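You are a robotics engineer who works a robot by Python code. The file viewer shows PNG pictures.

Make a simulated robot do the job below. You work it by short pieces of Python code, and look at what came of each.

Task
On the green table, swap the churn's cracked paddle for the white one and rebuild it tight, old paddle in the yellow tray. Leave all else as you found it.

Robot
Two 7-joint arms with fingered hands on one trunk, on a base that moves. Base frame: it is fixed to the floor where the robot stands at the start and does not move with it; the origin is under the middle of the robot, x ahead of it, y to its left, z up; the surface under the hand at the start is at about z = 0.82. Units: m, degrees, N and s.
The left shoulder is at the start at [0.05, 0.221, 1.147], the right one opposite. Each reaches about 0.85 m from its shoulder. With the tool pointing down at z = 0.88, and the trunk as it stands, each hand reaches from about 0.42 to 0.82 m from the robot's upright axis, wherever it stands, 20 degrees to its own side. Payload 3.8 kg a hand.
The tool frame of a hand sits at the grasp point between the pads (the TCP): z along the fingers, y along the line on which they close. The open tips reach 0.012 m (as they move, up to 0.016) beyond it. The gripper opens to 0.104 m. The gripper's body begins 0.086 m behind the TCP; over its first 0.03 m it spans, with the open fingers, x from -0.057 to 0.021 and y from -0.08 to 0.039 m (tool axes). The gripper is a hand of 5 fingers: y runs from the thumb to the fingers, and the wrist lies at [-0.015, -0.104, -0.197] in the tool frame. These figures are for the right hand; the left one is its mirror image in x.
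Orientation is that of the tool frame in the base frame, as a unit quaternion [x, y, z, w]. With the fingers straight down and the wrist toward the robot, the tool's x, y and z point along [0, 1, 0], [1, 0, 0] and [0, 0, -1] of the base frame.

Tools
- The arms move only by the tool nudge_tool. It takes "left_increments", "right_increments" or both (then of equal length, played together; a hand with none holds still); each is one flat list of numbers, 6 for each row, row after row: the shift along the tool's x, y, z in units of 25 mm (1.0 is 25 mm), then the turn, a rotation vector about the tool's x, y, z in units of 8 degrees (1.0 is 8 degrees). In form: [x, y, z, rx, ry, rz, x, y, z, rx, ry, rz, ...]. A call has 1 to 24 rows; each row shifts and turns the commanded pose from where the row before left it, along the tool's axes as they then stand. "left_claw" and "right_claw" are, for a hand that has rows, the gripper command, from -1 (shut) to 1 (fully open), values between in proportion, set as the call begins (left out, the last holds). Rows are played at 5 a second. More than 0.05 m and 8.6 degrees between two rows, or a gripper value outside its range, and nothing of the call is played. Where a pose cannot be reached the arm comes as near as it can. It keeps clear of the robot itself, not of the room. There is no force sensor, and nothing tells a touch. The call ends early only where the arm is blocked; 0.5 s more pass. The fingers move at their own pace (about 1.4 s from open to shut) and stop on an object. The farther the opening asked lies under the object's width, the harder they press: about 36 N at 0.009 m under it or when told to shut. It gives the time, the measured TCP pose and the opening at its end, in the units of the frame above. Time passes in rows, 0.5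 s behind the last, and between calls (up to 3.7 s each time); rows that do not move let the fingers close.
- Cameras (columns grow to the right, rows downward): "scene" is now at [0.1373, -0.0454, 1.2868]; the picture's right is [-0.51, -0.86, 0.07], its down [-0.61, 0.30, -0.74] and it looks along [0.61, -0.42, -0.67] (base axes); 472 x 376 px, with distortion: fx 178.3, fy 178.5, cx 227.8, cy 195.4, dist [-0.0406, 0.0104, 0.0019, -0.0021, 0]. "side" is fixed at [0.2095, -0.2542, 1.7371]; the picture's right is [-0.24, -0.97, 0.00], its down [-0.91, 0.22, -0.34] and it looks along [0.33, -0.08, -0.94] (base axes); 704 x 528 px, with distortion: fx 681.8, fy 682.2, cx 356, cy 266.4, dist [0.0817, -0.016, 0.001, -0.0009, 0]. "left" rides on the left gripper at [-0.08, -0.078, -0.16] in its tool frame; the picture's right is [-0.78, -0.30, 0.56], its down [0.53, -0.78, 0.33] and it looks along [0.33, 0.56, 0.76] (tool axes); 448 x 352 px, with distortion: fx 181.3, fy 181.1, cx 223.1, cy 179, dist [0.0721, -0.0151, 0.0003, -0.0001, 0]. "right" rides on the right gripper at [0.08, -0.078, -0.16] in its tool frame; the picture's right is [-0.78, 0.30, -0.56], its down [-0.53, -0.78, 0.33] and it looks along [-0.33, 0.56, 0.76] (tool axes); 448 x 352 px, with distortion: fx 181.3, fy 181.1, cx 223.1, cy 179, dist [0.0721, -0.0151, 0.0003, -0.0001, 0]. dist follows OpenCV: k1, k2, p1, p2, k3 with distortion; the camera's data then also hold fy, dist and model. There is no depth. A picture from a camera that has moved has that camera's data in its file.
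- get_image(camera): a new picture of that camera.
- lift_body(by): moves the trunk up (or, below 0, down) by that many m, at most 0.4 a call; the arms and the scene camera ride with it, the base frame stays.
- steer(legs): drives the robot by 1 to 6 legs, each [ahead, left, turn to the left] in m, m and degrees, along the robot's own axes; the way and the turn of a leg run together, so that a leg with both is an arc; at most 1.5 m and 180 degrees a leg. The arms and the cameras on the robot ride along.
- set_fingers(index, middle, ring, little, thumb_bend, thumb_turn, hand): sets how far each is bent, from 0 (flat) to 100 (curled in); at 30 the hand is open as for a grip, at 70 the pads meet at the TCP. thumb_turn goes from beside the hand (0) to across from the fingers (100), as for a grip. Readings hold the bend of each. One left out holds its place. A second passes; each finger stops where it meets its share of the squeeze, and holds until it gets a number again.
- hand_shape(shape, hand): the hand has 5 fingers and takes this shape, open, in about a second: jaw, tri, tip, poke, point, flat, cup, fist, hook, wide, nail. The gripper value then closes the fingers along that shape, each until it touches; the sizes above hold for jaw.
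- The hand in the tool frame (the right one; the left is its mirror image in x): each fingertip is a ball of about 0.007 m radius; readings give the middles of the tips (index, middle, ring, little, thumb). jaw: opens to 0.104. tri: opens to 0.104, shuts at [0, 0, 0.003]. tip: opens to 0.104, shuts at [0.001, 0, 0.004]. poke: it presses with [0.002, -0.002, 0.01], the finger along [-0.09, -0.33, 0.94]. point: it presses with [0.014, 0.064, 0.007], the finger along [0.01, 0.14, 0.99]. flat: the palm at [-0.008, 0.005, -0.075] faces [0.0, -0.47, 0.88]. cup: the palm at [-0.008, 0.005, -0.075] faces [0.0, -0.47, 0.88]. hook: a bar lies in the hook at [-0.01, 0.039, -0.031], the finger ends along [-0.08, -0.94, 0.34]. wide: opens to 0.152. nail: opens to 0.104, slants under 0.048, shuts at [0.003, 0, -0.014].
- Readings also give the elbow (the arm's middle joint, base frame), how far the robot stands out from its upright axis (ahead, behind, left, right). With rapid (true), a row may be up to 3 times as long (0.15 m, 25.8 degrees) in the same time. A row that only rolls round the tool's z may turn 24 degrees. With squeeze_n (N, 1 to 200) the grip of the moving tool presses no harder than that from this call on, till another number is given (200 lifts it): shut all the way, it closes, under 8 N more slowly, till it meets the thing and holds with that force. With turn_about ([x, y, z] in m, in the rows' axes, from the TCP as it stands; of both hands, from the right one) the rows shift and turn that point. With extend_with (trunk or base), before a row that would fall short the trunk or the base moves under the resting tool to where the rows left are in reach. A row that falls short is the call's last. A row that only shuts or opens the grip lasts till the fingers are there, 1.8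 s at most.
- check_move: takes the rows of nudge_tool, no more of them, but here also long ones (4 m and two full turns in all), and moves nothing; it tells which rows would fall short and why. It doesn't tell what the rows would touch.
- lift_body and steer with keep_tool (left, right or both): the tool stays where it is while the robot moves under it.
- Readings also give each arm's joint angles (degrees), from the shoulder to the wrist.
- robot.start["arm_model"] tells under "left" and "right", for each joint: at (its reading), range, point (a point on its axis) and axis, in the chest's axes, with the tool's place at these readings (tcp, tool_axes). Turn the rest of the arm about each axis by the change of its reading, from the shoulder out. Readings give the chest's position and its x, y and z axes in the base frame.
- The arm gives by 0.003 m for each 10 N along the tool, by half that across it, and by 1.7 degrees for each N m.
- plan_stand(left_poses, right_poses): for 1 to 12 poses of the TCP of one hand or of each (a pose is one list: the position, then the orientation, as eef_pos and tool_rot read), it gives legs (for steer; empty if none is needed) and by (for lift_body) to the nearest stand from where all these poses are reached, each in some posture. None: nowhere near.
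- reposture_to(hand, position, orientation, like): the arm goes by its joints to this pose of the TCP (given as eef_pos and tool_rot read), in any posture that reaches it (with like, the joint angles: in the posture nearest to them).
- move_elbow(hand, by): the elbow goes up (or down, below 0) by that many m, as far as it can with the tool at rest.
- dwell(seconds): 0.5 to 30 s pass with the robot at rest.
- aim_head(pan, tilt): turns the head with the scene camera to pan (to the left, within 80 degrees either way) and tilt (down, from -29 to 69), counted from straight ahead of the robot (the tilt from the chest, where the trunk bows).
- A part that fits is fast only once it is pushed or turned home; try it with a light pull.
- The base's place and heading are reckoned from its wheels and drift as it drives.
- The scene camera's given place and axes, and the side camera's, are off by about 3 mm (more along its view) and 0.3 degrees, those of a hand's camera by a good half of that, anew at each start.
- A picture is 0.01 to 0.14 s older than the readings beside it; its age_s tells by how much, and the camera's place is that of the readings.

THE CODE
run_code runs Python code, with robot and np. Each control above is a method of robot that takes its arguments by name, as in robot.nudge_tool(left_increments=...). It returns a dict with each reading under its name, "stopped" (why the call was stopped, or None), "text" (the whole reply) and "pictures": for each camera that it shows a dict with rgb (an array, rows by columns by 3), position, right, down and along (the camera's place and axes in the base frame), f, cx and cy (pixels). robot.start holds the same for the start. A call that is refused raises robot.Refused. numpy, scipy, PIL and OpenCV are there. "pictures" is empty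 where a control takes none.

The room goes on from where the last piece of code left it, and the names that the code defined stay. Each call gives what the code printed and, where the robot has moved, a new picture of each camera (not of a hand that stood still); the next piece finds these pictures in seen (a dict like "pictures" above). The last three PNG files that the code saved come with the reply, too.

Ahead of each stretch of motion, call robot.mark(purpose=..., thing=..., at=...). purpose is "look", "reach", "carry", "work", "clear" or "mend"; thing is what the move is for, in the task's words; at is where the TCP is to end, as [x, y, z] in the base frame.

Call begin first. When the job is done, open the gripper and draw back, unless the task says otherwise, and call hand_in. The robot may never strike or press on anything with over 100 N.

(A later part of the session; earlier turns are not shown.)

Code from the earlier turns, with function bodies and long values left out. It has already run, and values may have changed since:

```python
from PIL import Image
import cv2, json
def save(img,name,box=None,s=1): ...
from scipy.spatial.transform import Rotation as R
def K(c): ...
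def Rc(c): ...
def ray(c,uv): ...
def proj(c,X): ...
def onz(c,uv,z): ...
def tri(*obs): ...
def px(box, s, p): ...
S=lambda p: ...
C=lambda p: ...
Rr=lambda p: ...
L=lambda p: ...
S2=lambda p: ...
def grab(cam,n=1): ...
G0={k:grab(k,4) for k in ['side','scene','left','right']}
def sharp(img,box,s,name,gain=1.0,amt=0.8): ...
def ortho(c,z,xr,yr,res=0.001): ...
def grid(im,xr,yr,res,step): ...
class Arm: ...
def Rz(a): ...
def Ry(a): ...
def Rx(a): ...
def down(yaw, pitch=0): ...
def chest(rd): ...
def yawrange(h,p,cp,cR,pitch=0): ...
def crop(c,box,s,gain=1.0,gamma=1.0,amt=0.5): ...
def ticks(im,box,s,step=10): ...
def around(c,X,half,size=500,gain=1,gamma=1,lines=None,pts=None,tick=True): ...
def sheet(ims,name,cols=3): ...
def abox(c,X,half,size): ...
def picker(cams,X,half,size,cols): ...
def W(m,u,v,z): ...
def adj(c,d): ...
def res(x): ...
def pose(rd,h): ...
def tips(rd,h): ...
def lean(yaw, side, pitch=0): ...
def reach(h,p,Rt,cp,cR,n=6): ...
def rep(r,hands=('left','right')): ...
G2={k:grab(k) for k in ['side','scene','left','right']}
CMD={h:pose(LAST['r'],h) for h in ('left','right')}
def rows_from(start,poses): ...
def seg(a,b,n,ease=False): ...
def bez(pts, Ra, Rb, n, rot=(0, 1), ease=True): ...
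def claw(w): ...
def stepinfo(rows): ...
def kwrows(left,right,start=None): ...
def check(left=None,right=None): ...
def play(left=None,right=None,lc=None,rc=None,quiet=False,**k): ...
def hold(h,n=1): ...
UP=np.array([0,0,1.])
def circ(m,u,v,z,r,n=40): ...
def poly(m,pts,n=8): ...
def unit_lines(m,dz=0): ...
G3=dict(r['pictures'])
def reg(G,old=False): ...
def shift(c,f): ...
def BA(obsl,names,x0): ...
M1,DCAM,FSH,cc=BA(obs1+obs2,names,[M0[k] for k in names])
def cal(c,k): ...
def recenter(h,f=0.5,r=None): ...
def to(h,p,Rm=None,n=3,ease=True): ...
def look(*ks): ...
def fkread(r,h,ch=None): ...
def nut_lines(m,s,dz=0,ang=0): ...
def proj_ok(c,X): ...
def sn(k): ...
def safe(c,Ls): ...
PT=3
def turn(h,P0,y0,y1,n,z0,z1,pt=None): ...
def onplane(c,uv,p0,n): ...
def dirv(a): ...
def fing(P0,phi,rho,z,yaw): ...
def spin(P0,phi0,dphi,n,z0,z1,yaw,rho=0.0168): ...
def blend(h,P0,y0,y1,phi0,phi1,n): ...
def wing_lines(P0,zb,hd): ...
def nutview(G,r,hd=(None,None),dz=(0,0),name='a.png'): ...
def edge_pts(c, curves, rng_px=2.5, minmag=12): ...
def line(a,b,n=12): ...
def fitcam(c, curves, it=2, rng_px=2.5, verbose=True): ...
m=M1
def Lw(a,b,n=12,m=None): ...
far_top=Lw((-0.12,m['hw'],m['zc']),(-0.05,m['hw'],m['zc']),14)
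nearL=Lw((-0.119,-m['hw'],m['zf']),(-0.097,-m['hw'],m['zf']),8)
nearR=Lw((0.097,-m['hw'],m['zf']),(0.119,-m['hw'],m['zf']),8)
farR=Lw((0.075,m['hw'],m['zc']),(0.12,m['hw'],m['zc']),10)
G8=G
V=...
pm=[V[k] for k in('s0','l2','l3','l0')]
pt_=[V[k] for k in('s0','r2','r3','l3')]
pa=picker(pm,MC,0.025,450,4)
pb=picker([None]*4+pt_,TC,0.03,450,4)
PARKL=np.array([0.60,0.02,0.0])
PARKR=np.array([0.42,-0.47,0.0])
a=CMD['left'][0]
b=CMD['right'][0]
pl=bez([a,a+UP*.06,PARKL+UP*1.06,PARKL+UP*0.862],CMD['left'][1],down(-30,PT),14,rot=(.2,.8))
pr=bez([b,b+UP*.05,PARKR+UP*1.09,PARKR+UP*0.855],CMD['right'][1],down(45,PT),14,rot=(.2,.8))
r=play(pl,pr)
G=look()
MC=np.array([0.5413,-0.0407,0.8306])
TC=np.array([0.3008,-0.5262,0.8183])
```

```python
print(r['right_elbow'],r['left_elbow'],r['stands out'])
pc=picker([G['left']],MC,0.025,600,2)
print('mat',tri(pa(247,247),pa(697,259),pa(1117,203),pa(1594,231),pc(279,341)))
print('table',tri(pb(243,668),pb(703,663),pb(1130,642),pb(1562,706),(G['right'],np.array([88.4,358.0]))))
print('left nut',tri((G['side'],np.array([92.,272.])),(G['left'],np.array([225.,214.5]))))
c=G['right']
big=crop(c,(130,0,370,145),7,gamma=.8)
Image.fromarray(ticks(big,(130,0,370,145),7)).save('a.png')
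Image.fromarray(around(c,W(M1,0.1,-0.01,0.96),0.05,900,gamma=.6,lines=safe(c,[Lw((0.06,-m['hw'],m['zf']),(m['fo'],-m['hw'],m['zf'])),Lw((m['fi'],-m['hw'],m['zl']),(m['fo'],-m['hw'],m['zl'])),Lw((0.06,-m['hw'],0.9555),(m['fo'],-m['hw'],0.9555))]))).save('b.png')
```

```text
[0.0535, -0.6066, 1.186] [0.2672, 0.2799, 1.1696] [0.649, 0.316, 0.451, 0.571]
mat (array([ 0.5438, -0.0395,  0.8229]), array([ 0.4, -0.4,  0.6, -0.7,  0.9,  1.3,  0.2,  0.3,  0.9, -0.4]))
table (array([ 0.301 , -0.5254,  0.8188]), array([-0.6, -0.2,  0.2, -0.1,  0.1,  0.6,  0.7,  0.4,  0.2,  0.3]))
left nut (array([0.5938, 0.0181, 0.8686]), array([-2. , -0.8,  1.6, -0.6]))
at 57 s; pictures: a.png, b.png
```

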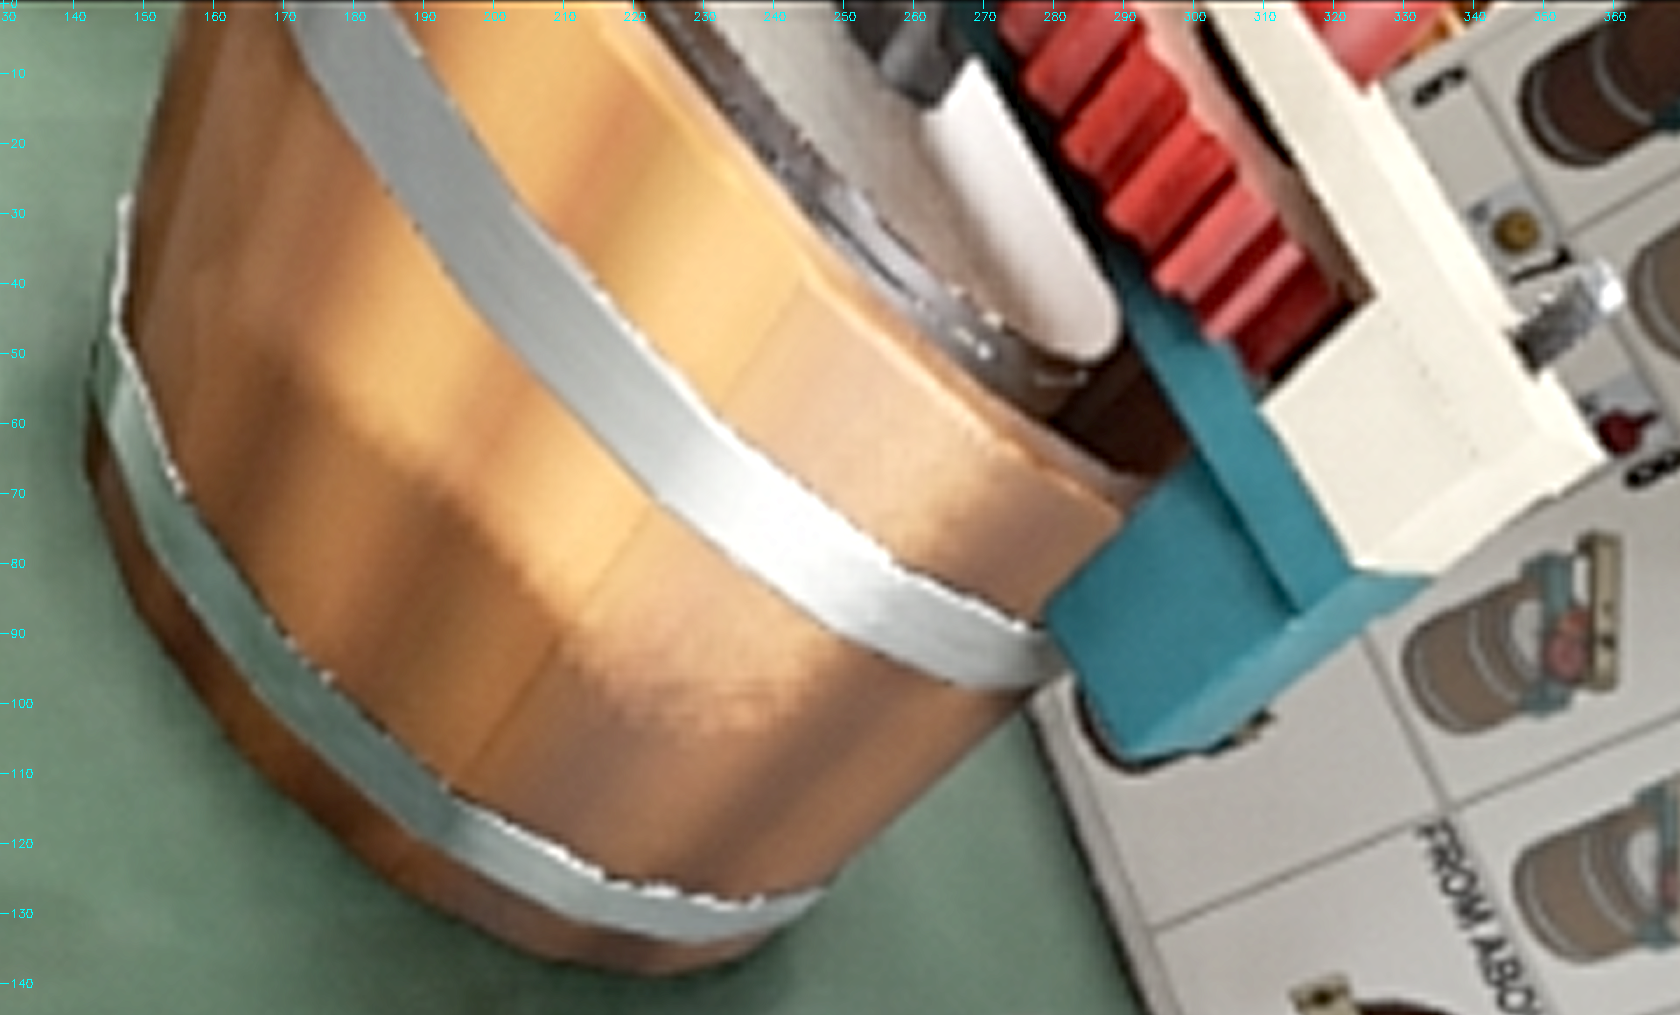

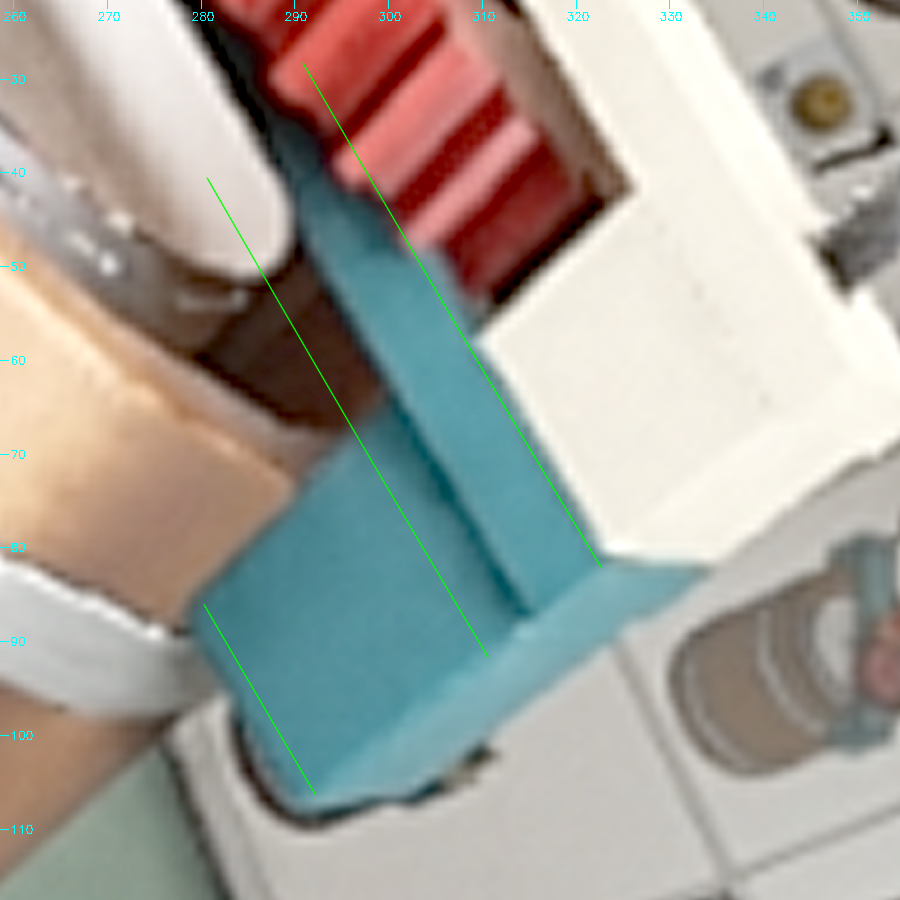

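```python
CMD['left']=(CMD['left'][0]+[0.0005,-0.001,0],CMD['left'][1]); CMD['right']=(CMD['right'][0]+[-0.0008,0.0012,-0.0003],CMD['right'][1])
r=play(to('left',np.r_[CMD['left'][0][:2],0.8332],None,5),to('right',np.r_[CMD['right'][0][:2],0.8338],None,5))
G=look(); G10=G
sheet([around(G['left'],CMD['left'][0],0.035,600,gamma=.7),around(G['right'],CMD['right'][0],0.035,600,gamma=.7),around(G['side'],CMD['left'][0],0.035,600,gamma=.7),around(G['side'],CMD['right'][0],0.035,600,gamma=.7)],'a.png',2)
```

```text
t 58.3 stopped None
  left cmd [0.6005 0.019  0.8332] err mm [0.1 0.2 6.9] deg [-0.3 -0.2  0.3] open 0.0121 q [78, 36, -101, 77, 65, -29, 25] tips [-0.0013, 0.0115, 0.0036] [-0.0013, -0.0142, 0.0027]
  right cmd [ 0.4192 -0.4688  0.8338] err mm [-0.5 -0.7  2.2] deg [0.  0.1 0.2] open 0.0347 q [6, 80, -30, 98, 111, -35, -55] tips [-0.0002, 0.0232, 0.0041] [0.0002, -0.0248, 0.0029]
at 58 s; pictures: scene, right, left, side, a.png
```

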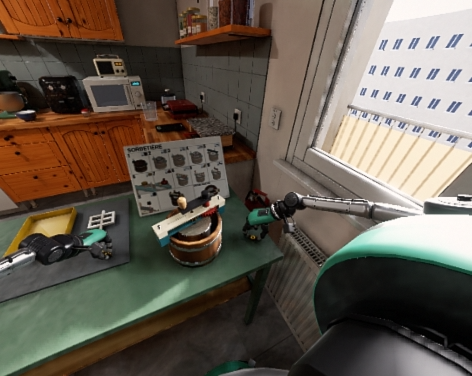

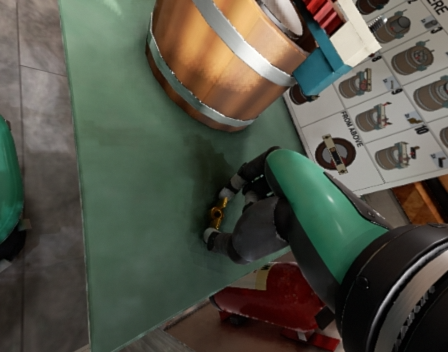

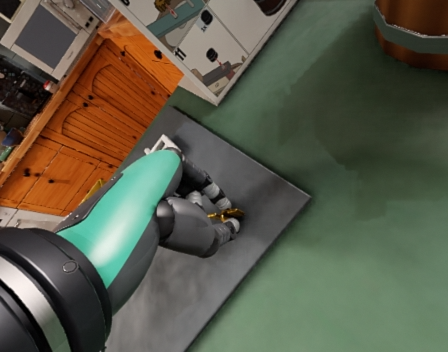

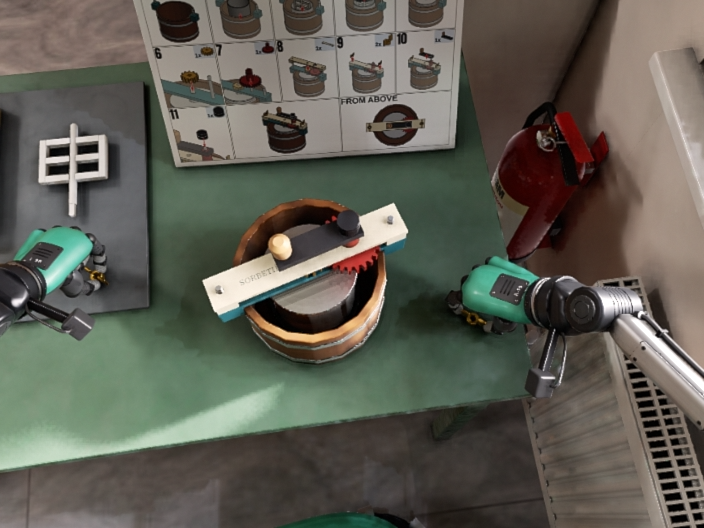

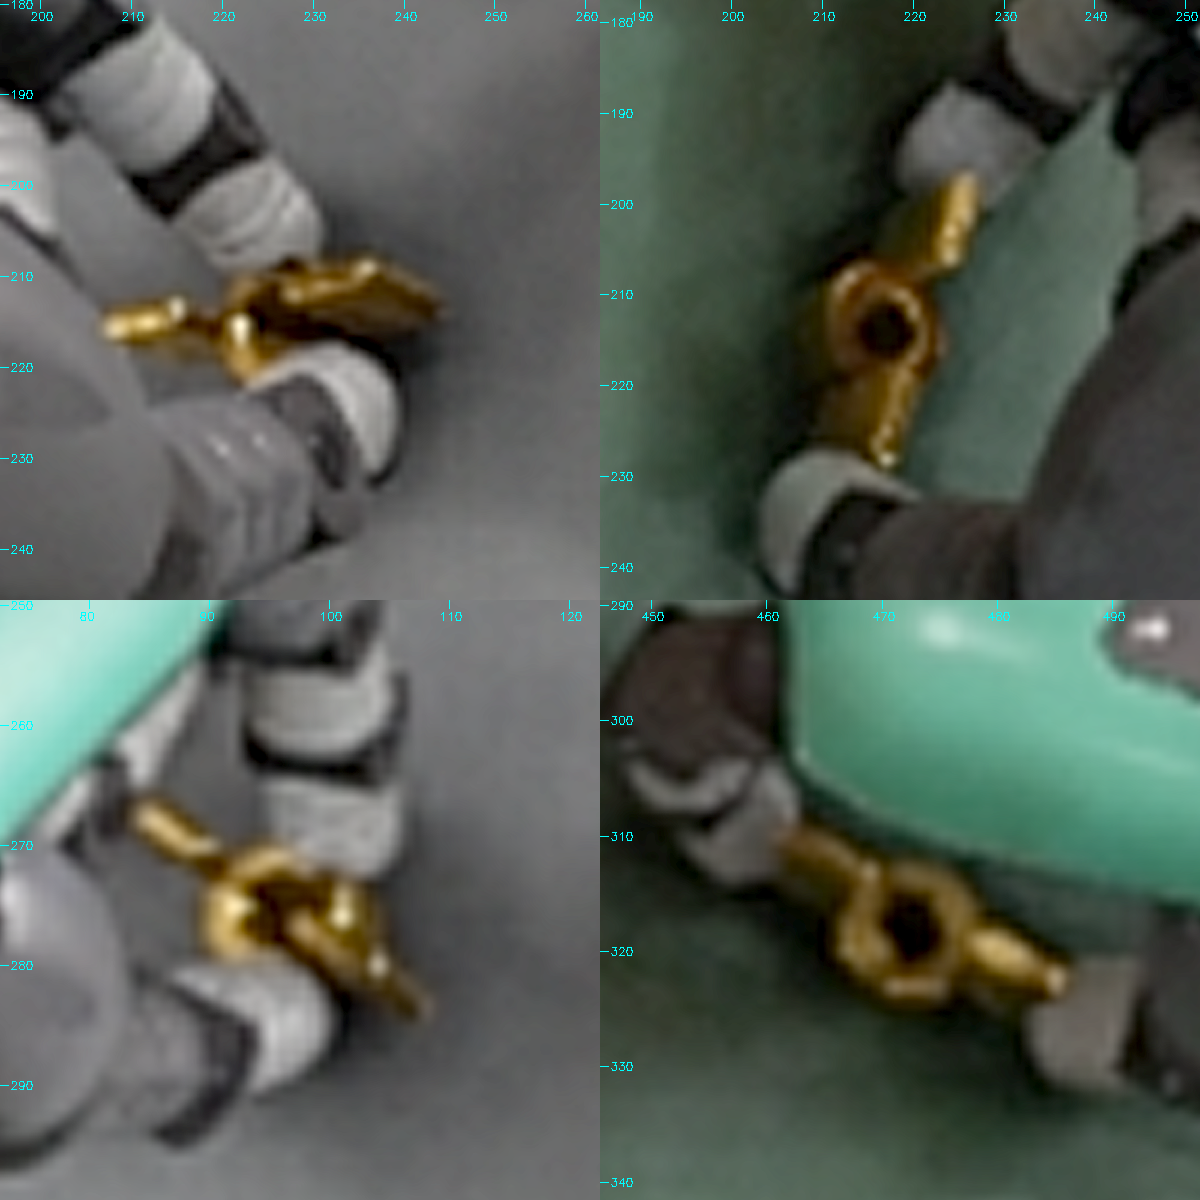

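```python
robot.mark(purpose='clear',thing="the two wing nuts",at=(CMD['left'][0]+UP*.04).round(4).tolist())
r=play(to('left',CMD['left'][0]+UP*0.0062,None,2),to('right',CMD['right'][0]+UP*.0015,None,2))
r=play(hold('left'),hold('right'),lc=claw(0.056),rc=claw(0.056))
NUTP={h:CMD[h] for h in CMD}
G=look(); G11=G
sheet([around(G['left'],CMD['left'][0],0.04,600,gamma=.7),around(G['right'],CMD['right'][0],0.04,600,gamma=.7),around(G['left'],np.array([0.5413,-0.0407,0.8306]),0.025,600,gamma=.6,pts=[[0.5413,-0.0407,0.8306]]),around(G['side'],CMD['left'][0],0.035,600,gamma=.7),around(G['side'],CMD['right'][0],0.035,600,gamma=.7)],'a.png',3)
BETA=20
def unit_grips(cx,cy,th,zseam,ug=0.113):
    mm={'cx':cx,'cy':cy,'th':th}; out={}
    for h,s in(('left',-1),('right',1)):
        Rm=down(th,0)@Ry(s*BETA)@Rx(0)
        Rm=R.from_rotvec(np.radians(-1.5)*dirv(th+90)).as_matrix()@Rm
        out[h]=(W(mm,s*ug,0,zseam-0.0008)-Rm@[0,0,0.0035],Rm)
    return out
UG=unit_grips(M1['cx'],M1['cy'],M1['th'],M1['zf']); print({h:(v[0].round(4),v[1][:,2].round(3)) for h,v in UG.items()})
```

```text
t 59.2 stopped None
  left cmd [0.6005 0.019  0.8394] err mm [0.6 0.2 0.7] deg [-0.2  0.   0.3] open 0.0126 q [79, 36, -103, 77, 65, -29, 26] tips [-0.0013, 0.0115, 0.0036] [-0.0013, -0.0142, 0.0027]
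  right cmd [ 0.4192 -0.4688  0.8353] err mm [ 0.  -0.9  0.5] deg [-0.   0.3 -0.1] open 0.0347 q [6, 81, -30, 98, 111, -35, -55] tips [-0.0002, 0.0232, 0.0041] [0.0005, -0.0251, 0.0026]
t 60.9 stopped None
  left cmd [0.6005 0.019  0.8394] err mm [0.3 0.2 0.6] deg [-0.2  0.   0.3] open 0.0658 q [79, 36, -103, 77, 65, -29, 26] tips [-0.0003, 0.0351, 0.0034] [-0.001, -0.0482, 0.0011]
  right cmd [ 0.4192 -0.4688  0.8353] err mm [ 0.4 -0.8  0.2] deg [-0.   0.3 -0.1] open 0.0558 q [6, 81, -30, 98, 111, -35, -55] tips [0.0002, 0.0339, 0.0043] [0.0007, -0.0366, 0.0034]
{'left': (array([ 0.4808, -0.153 ,  0.97  ]), array([ 0.084, -0.332, -0.939])), 'right': (array([ 0.521 , -0.3778,  0.97  ]), array([-0.036,  0.341, -0.939]))}
at 61 s; pictures: scene, right, left, side, a.png
```

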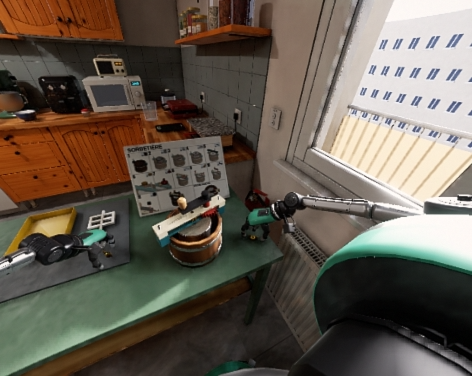

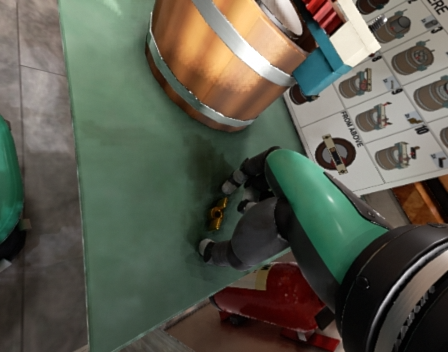

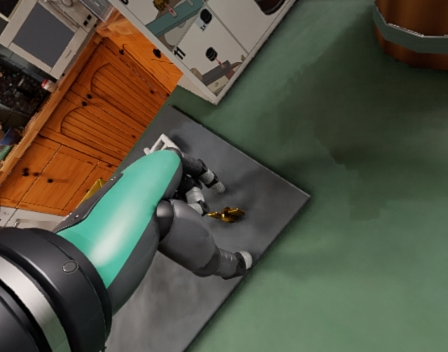

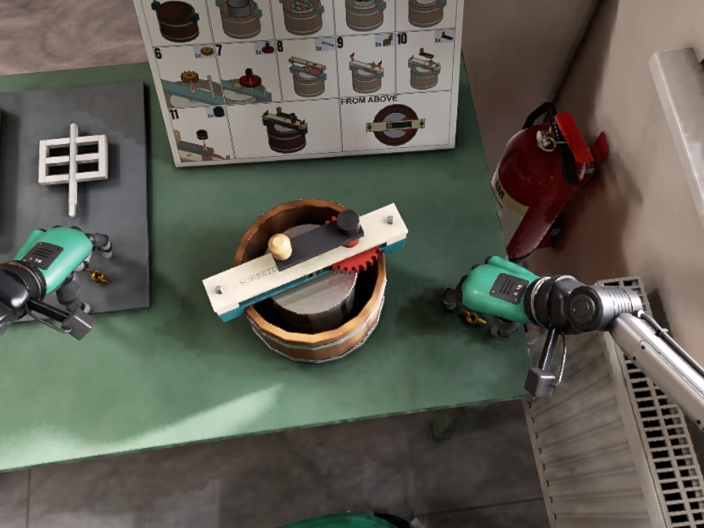

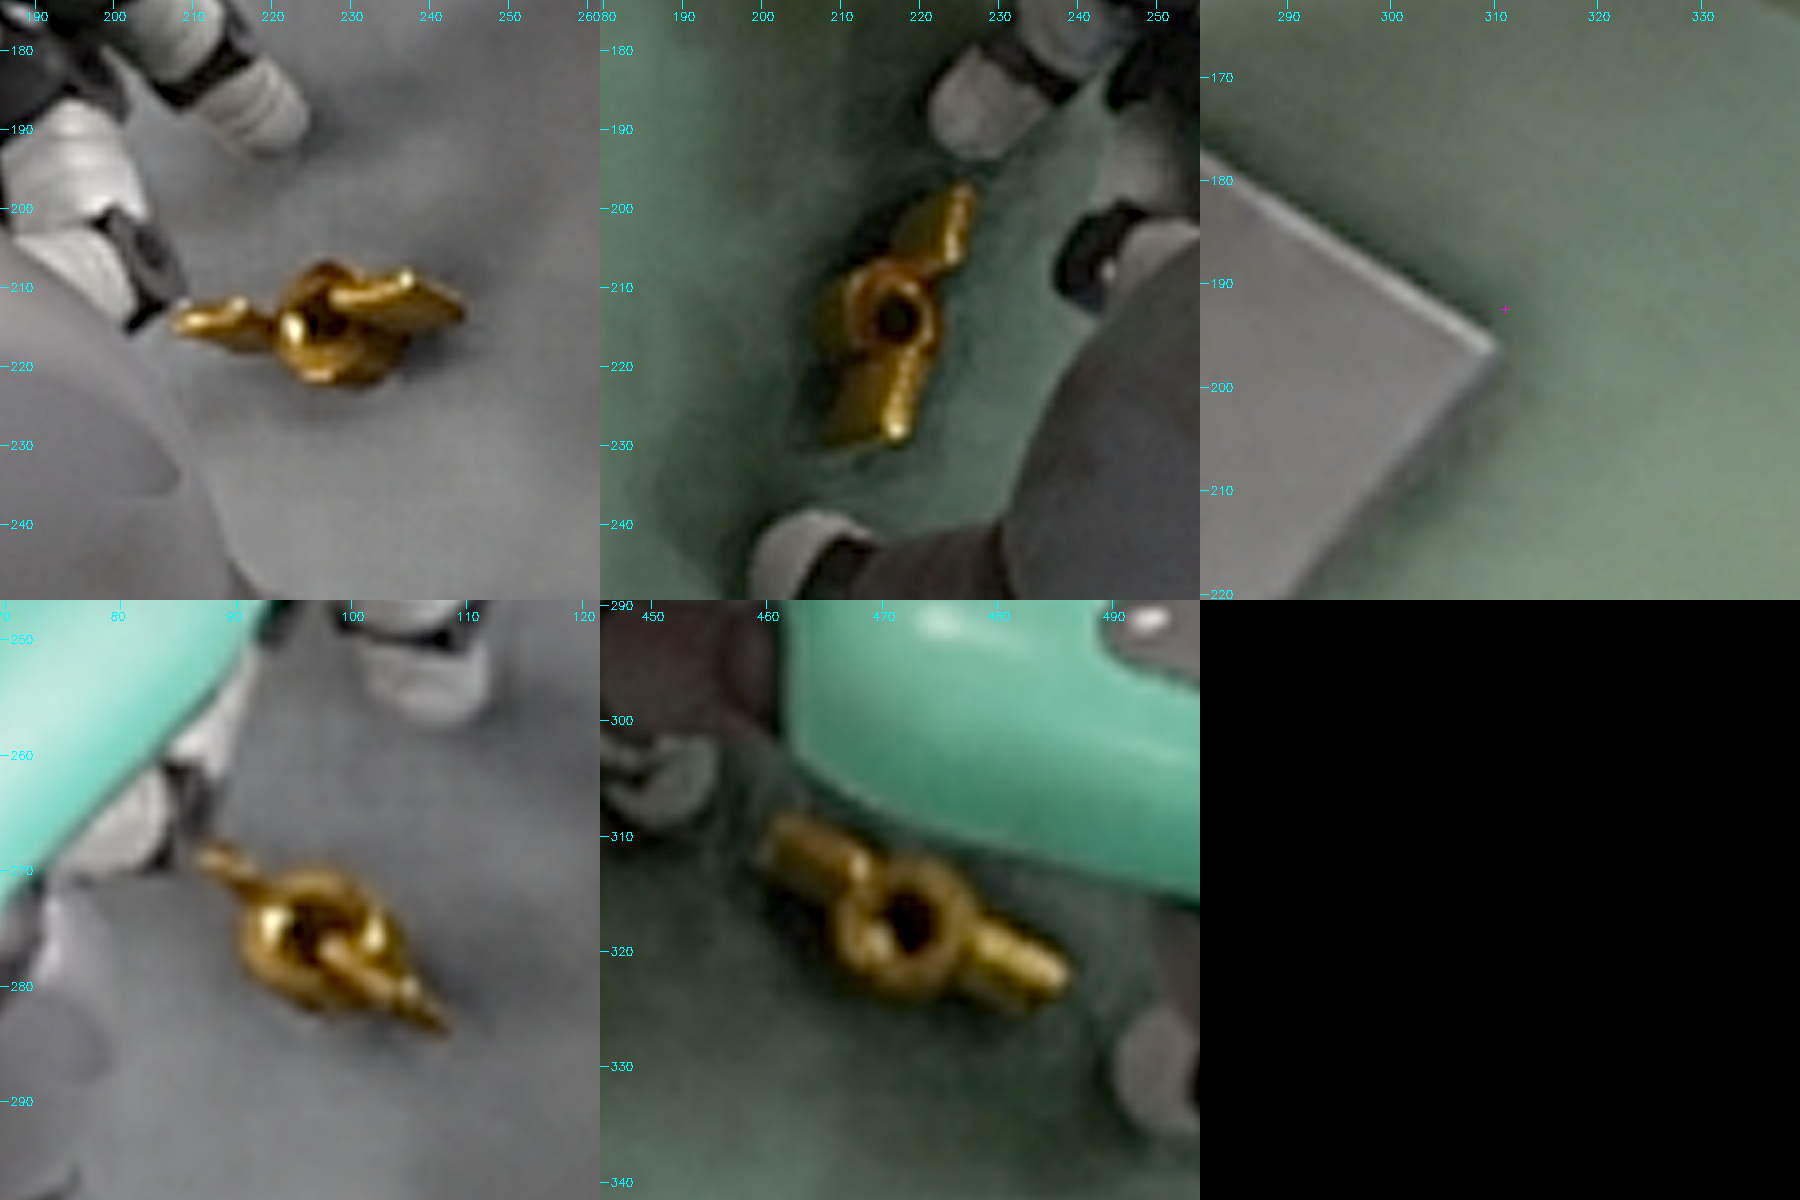

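```python
uu=dirv(M1['th']-90); vv=dirv(M1['th'])
a=CMD['left'][0]; b=CMD['right'][0]; gl=UG['left'][0]; gr=UG['right'][0]
pl=bez([a,a+UP*.09,gl-uu*0.11+UP*0.03,gl-uu*0.06+UP*.005,gl],CMD['left'][1],UG['left'][1],15,rot=(.15,.7))
pr=bez([b,b+UP*.09,gr+uu*0.11+UP*0.03,gr+uu*0.06+UP*.005,gr],CMD['right'][1],UG['right'][1],15,rot=(.15,.7))
for p in pr: print((p[0]-gr)@np.c_[uu,vv,UP].round(3),end=' | ') if False else None
print(np.array([(p[0]-gr)@np.c_[uu,vv,UP] for p in pr]).round(3).tolist()); print(np.array([(p[0]-gl)@np.c_[uu,vv,UP] for p in pl]).round(3).tolist())
_=check(pl,pr)
```

```text
[[0.072, -0.115, -0.121], [0.073, -0.111, -0.103], [0.075, -0.103, -0.083], [0.078, -0.091, -0.063], [0.08, -0.076, -0.043], [0.081, -0.06, -0.026], [0.08, -0.044, -0.012], [0.076, -0.029, -0.003], [0.069, -0.018, 0.003], [0.059, -0.009, 0.006], [0.047, -0.004, 0.006], [0.034, -0.001, 0.004], [0.021, -0.0, 0.002], [0.009, -0.0, 0.001], [0.0, 0.0, 0.0]]
[[-0.148, 0.147, -0.117], [-0.146, 0.142, -0.099], [-0.143, 0.131, -0.08], [-0.138, 0.116, -0.06], [-0.131, 0.097, -0.041], [-0.121, 0.077, -0.024], [-0.109, 0.056, -0.011], [-0.096, 0.037, -0.002], [-0.081, 0.023, 0.004], [-0.065, 0.012, 0.006], [-0.05, 0.005, 0.006], [-0.035, 0.002, 0.004], [-0.021, 0.0, 0.002], [-0.009, 0.0, 0.001], [0.0, 0.0, 0.0]]
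{'left_increments': (15, np.float64(28.4), np.float64(5.3)), 'right_increments': (15, np.float64(24.6), np.float64(4.8))}
every row is in reach
left fingertips at the last pose, as now bent (base frame): [[0.515, -0.147, 0.967], [0.472, -0.13, 1.012], [0.465, -0.112, 1.013], [0.462, -0.1, 1.016], [0.438, -0.162, 0.968]]
right fingertips at the last pose, as now bent (base frame): [[0.555, -0.371, 0.967], [0.522, -0.404, 1.011], [0.521, -0.422, 1.013], [0.522, -0.435, 1.016], [0.485, -0.384, 0.967]]
at 61 s; pictures: scene, side
```

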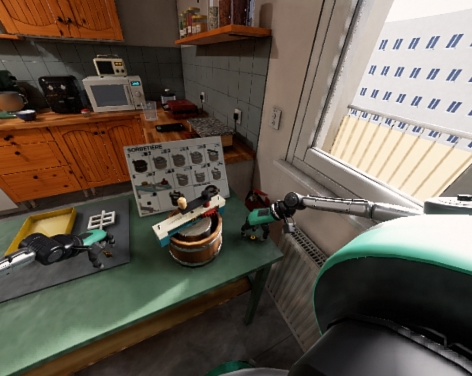

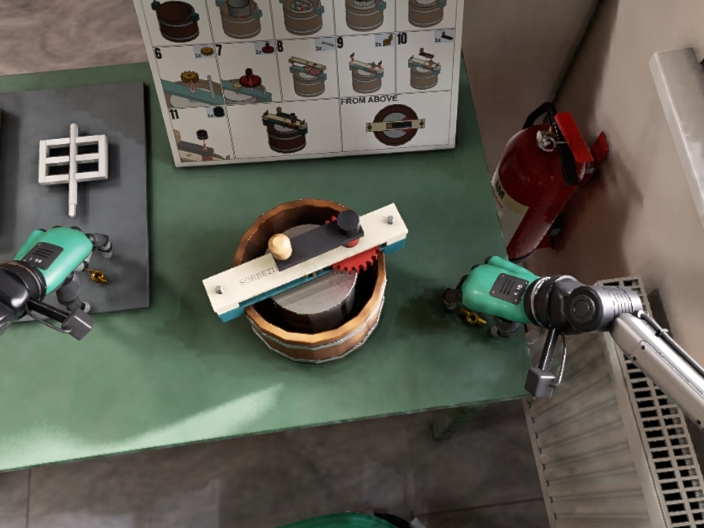

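```python
GREF=G11
robot.mark(purpose='reach',thing="the churn's bridge with its gears, cover and crank",at=gl.round(4).tolist())
r=play(pl,pr,lc=claw(0.06),rc=claw(0.06))
G=look()
def ballring(c,X,rad=0.0073):
    o=np.array(c['position']); d=(X-o)/np.linalg.norm(X-o); e1=np.cross(d,UP); e1/=np.linalg.norm(e1); e2=np.cross(d,e1); a=np.linspace(0,2*np.pi,25)
    return (X+rad*(np.outer(np.cos(a),e1)+np.outer(np.sin(a),e2)),(255,0,255))
nearMl=Lw((-0.09,-m['hw'],m['zcu']),(-0.01,-m['hw'],m['zcu']),14); nearMr=Lw((0.0,-m['hw'],m['zcu']),(0.085,-m['hw'],m['zcu']),14)
ims=[]
for h in('left','right'):
    c=fitcam(G[h],[far_top,nearMl,nearMr,nearL,nearR,farR])
    ims.append(around(c,UG[h][0],0.05,700,gamma=.7,lines=safe(c,unit_lines(M1))+[ballring(c,X) for X in tips(r,h)[[0,4]]]))
    print(h,((tips(r,h)[[0,4]]-[M1['cx'],M1['cy'],M1['zf']])@np.c_[uu,vv,UP]).round(4))
sheet(ims,'a.png',2); print(r['right_elbow'],r['left_elbow'])
```

```text
t 64.7 stopped None
  left cmd [ 0.4808 -0.153   0.97  ] err mm [-0.2 -0.1  0.2] deg [ 0.  -0.1 -0.1] open 0.061 q [79, 27, -90, 110, 34, -75, 106] tips [-0.0002, 0.0373, 0.0028] [0.0, -0.0382, 0.003]
  right cmd [ 0.521  -0.3778  0.97  ] err mm [ 1.5 -1.4 -0.2] deg [ 0.1 -0.   0.1] open 0.0599 q [35, 67, -33, 101, 80, -52, 16] tips [-0.0011, 0.0368, 0.0041] [0.0004, -0.0378, 0.0031]
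cam shift mm [ 0.6  0.1 -0.4] n 50 rms 0.15
left [[-0.1129  0.0371  0.0011]
 [-0.1132 -0.0384 -0.0012]]
cam shift mm [ 0.3  0.  -1.5] n 48 rms 0.14
right [[ 0.1154  0.0381 -0.001 ]
 [ 0.1144 -0.0365 -0.0016]]
[0.1161, -0.5824, 1.1328] [0.2921, 0.2287, 1.168]
at 65 s; pictures: scene, right, left, side, a.png
```

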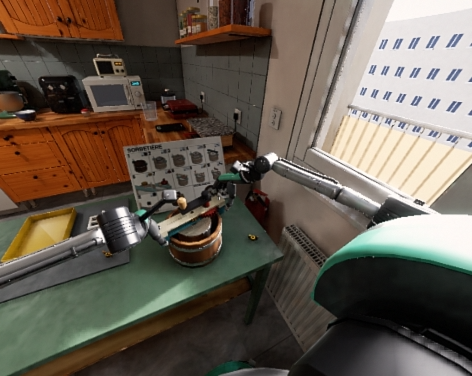

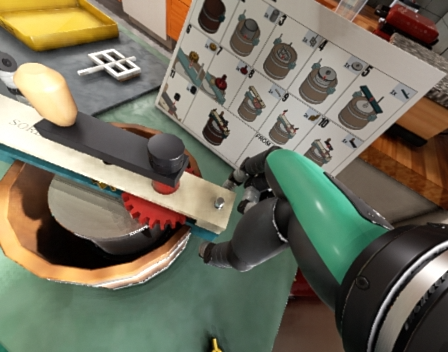

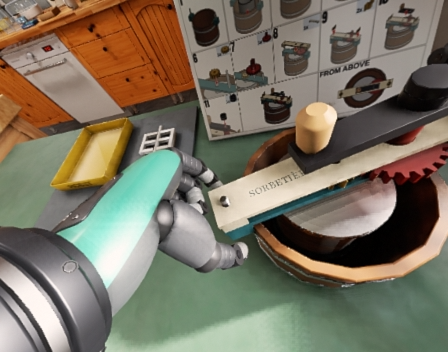

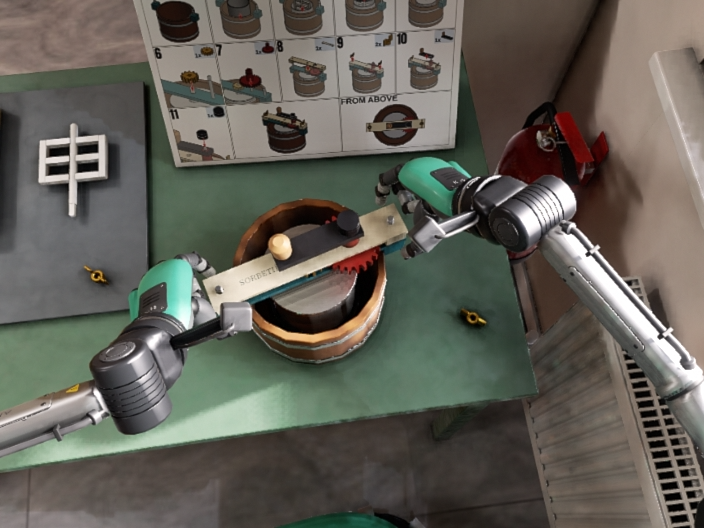

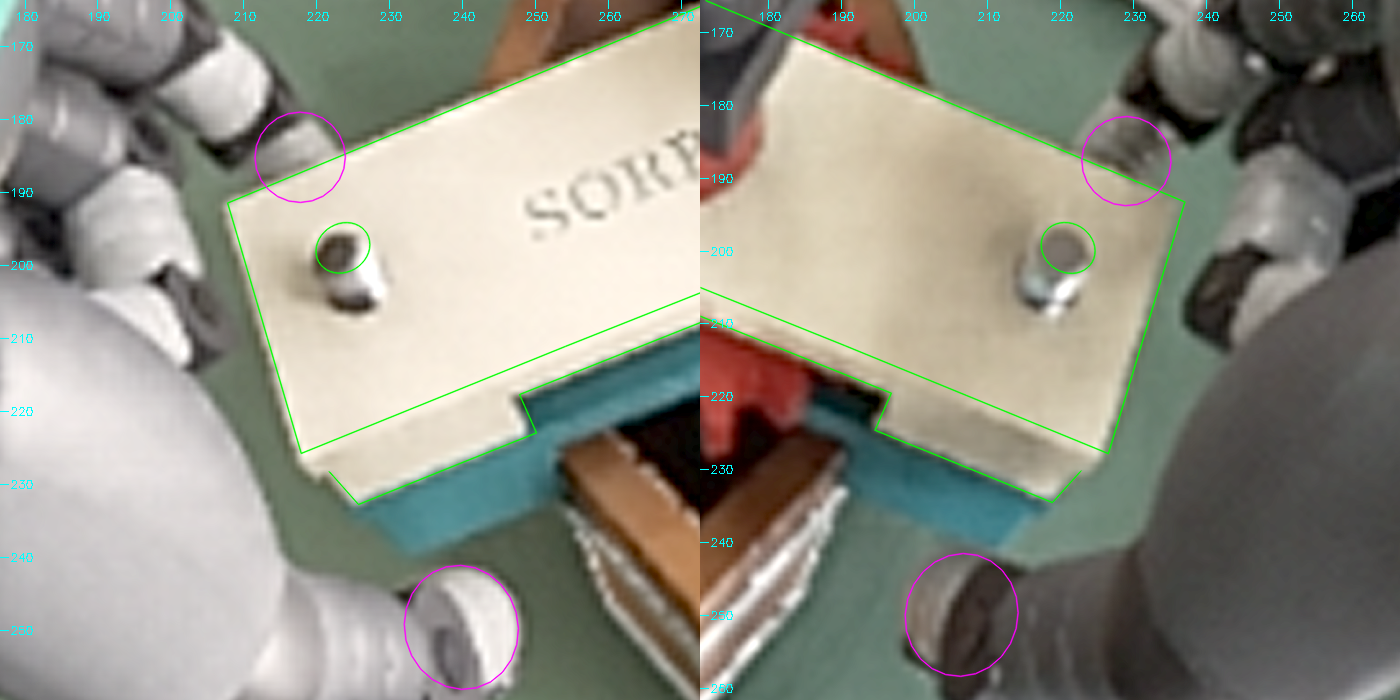

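```python
r=play(to('left',CMD['left'][0]+uu*0.0015-UP*0.0007,None,1),to('right',CMD['right'][0]-uu*0.003-vv*0.0005,None,1),lc=claw(0.046),rc=claw(0.046))
r=play(hold('left'),hold('right'),lc=-1,rc=-1,squeeze_n=25)
for h in('left','right'): print(h,((tips(r,h)[[0,4]]-[M1['cx'],M1['cy'],M1['zf']])@np.c_[uu,vv,UP]).round(4))
UGRIP=dict(CMD); RU0=r
G=look(); GU0=G
def endview(G,r,dz=0,name='a.png',mm=None):
    mm=mm or M1; ims=[]
    for h,s in(('left',-1),('right',1)):
        ims.append(around(G[h],W(mm,s*0.1,0,mm['zf']+dz),0.05,600,gamma=.7,lines=safe(G[h],unit_lines(mm,dz))))
    X=W(mm,0,0,mm['zf']+dz)
    ims+=[around(G['side'],X,0.15,600,gamma=.8,lines=unit_lines(mm,dz)),around(G['left'],X,0.06,600,gamma=.6),around(G['right'],X,0.06,600,gamma=.6),around(G['scene'],X,0.15,600,gamma=.7)]
    sheet(ims,name,3)
endview(G,r)
```

```text
t 65.4 stopped None
  left cmd [ 0.4811 -0.1545  0.9693] err mm [ 0.3 -0.3  0.8] deg [-0.1 -0.2 -0.3] open 0.0498 q [79, 27, -90, 110, 34, -75, 106] tips [-0.0003, 0.031, 0.0042] [-0.0002, -0.0328, 0.0037]
  right cmd [ 0.5199 -0.375   0.97  ] err mm [ 1.4 -0.2 -0.1] deg [ 0.1 -0.   0.1] open 0.0489 q [34, 67, -33, 102, 80, -52, 17] tips [0.0006, 0.0302, 0.0033] [0.0003, -0.0317, 0.0025]
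t 66.9 stopped None
  left cmd [ 0.4811 -0.1545  0.9693] err mm [ 0.3 -0.5  0.4] deg [0.1 0.  0.3] open 0.0316 q [79, 27, -90, 110, 34, -75, 106] tips [-0.0002, 0.024, 0.0037] [-0.0007, -0.0245, 0.0037]
  right cmd [ 0.5199 -0.375   0.97  ] err mm [ 1.5 -4.   1.3] deg [-0.  -0.  -0.6] open 0.0371 q [34, 67, -33, 102, 80, -52, 18] tips [0.0146, 0.0206, 0.0042] [0.0029, -0.0246, 0.0032]
left [[-0.1108  0.0242 -0.0006]
 [-0.1101 -0.0242 -0.0017]]
right [[ 0.1005  0.0209  0.0053]
 [ 0.1113 -0.0244  0.0011]]
at 67 s; pictures: scene, right, left, side, a.png
```

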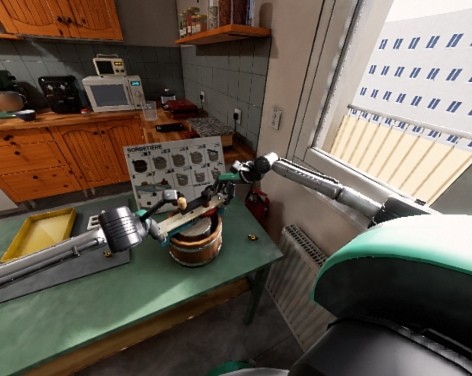

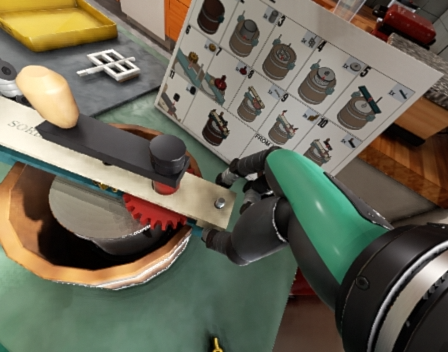

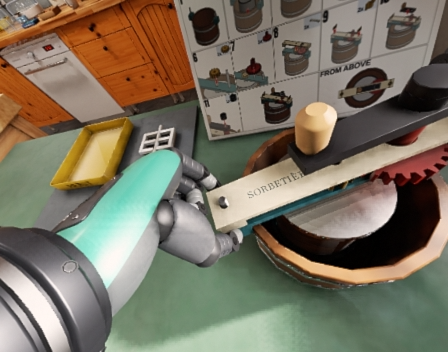

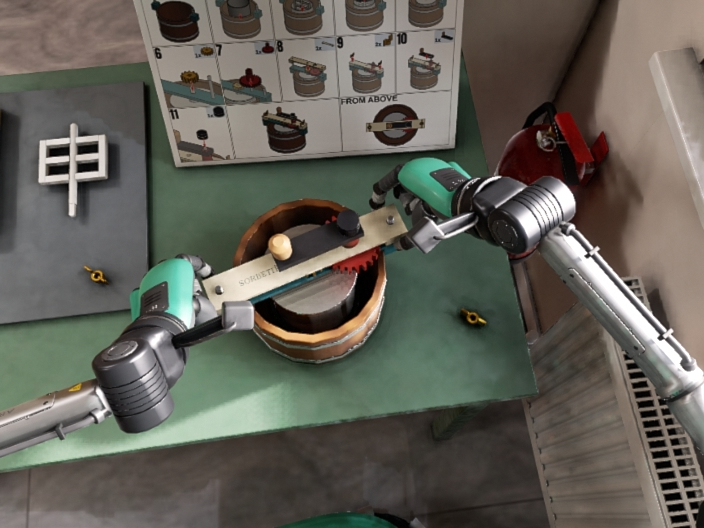

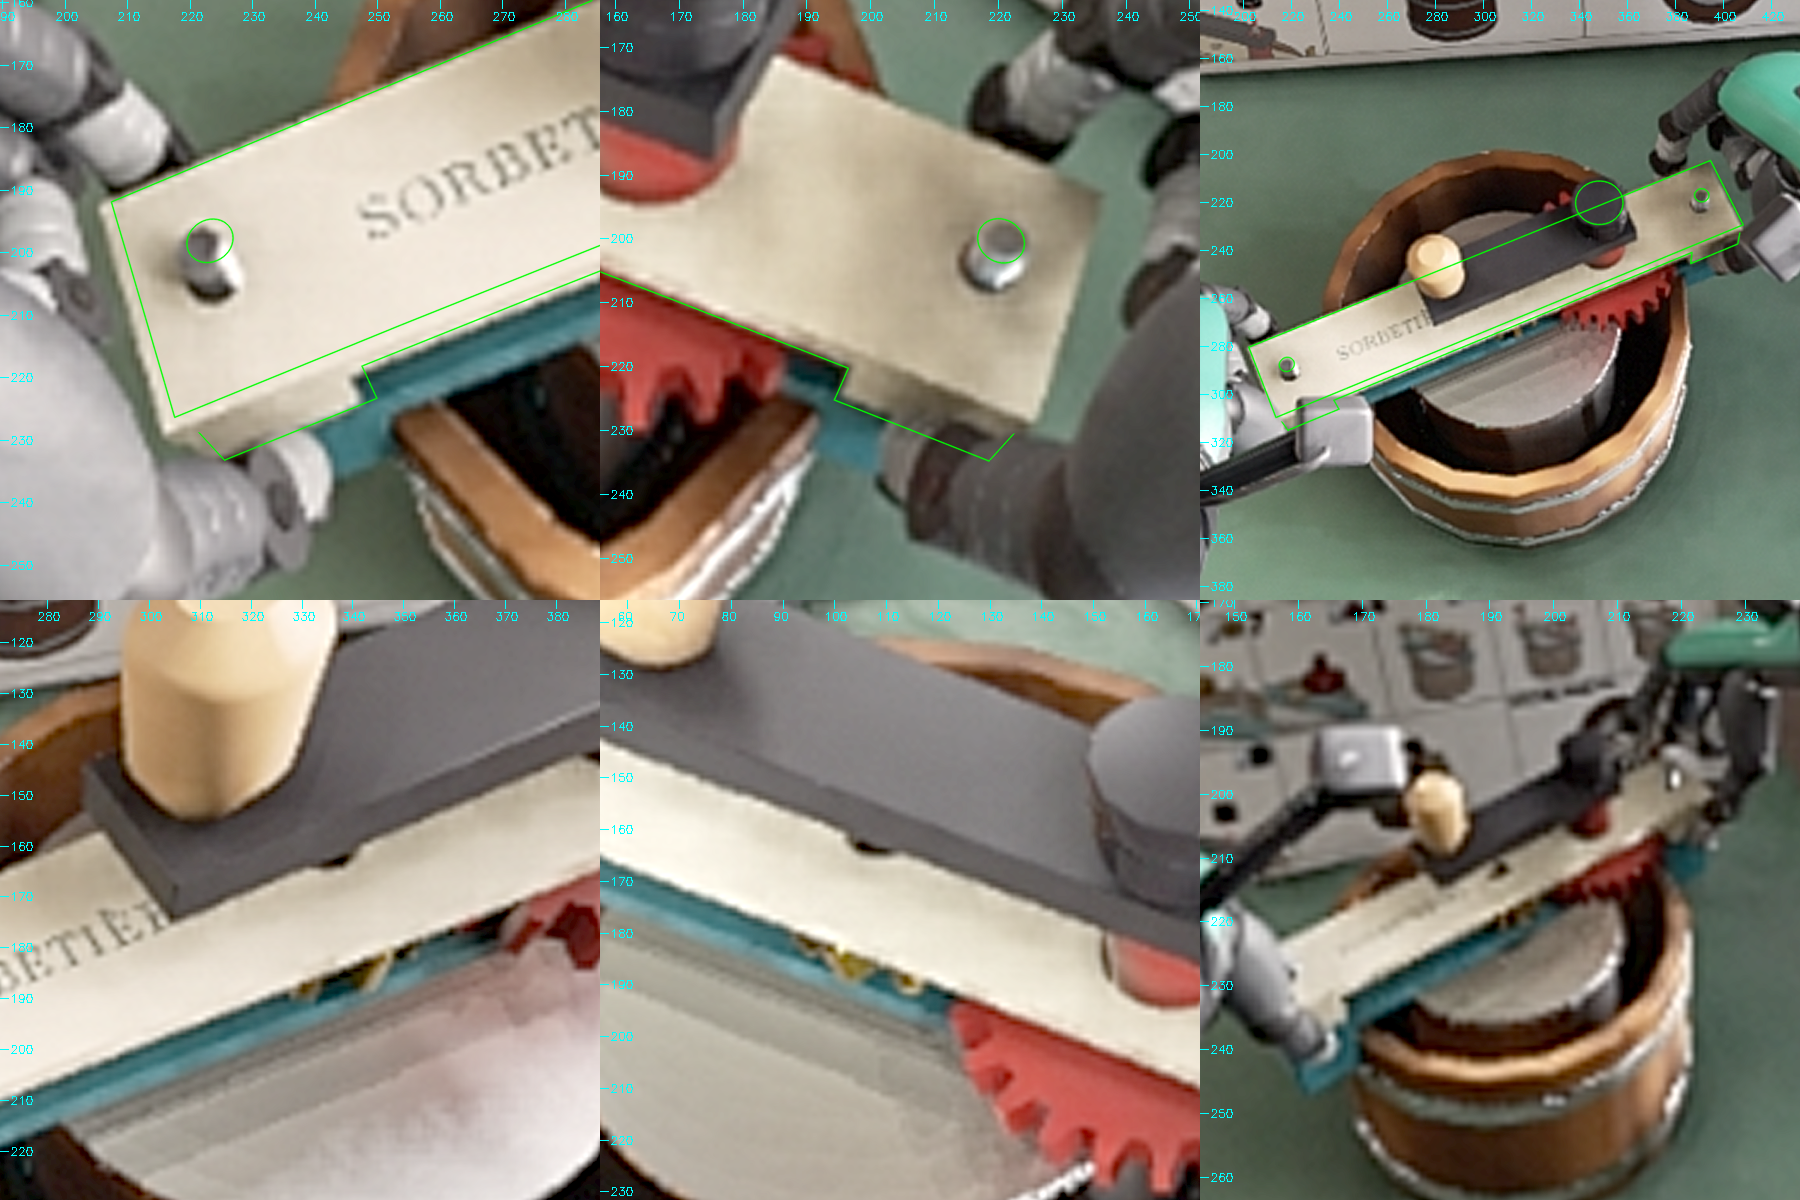

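```python
print(r['right_bend'],r['right_fingertips']); print(r['left_bend'],r['left_fingertips'])
T=tips(r,'right')
sheet([around(G['right'],T[0]+[0,-0.01,0.02],0.06,800,gamma=.55,lines=[ballring(G['right'],X) for X in T]),around(G['side'],T[0]+[-0.02,-0.01,0.02],0.06,800,gamma=.55,lines=[ballring(G['side'],X) for X in T]),
around(G['scene'],T[0]+[0,-0.01,0.02],0.08,800,gamma=.55),around(GREF['side'],T[0]+[-0.02,-0.01,0.02],0.06,800,gamma=.55)],'a.png',2)
def imshift(a,b,box):
    A_=cv2.cvtColor(a,cv2.COLOR_RGB2GRAY).astype(np.float32)[box[1]:box[3],box[0]:box[2]]; B_=cv2.cvtColor(b,cv2.COLOR_RGB2GRAY).astype(np.float32)[box[1]:box[3],box[0]:box[2]]
    w=np.eye(2,3,dtype=np.float32); cc_,w=cv2.findTransformECC(A_,B_,w,cv2.MOTION_TRANSLATION,(3,100,1e-5),None,3); return w[:,2].round(2),round(cc_,3)
for n,b in dict(knob=(262,226,300,268),cap=(332,204,366,238),front=(280,330,360,368)).items(): print(n,imshift(GREF['side']['rgb'],G['side']['rgb'],b),imshift(G0['side']['rgb'],GREF['side']['rgb'],b))
```

```text
[58.0, 98.0, 100.0, 100.0, 56.0, 99.0] [[0.0146, 0.0206, 0.0042], [-0.009, -0.0041, -0.0551], [-0.0249, -0.0074, -0.0631], [-0.0357, -0.0071, -0.0675], [0.0029, -0.0246, 0.0032]]
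[57.0, 97.0, 99.0, 100.0, 56.0, 100.0] [[-0.0002, 0.024, 0.0037], [0.0092, -0.0028, -0.0539], [0.0249, -0.0072, -0.0611], [0.0363, -0.0084, -0.0673], [-0.0007, -0.0245, 0.0037]]
knob (array([0.01, 0.11], dtype=float32), 0.995) (array([-0.15,  0.09], dtype=float32), 0.996)
cap (array([ 0.17, -0.01], dtype=float32), 0.964) (array([-0.14, -0.01], dtype=float32), 0.996)
front (array([-0.06, -0.05], dtype=float32), 0.996) (array([-0.04,  0.1 ], dtype=float32), 0.991)
at 67 s; pictures: a.png
```

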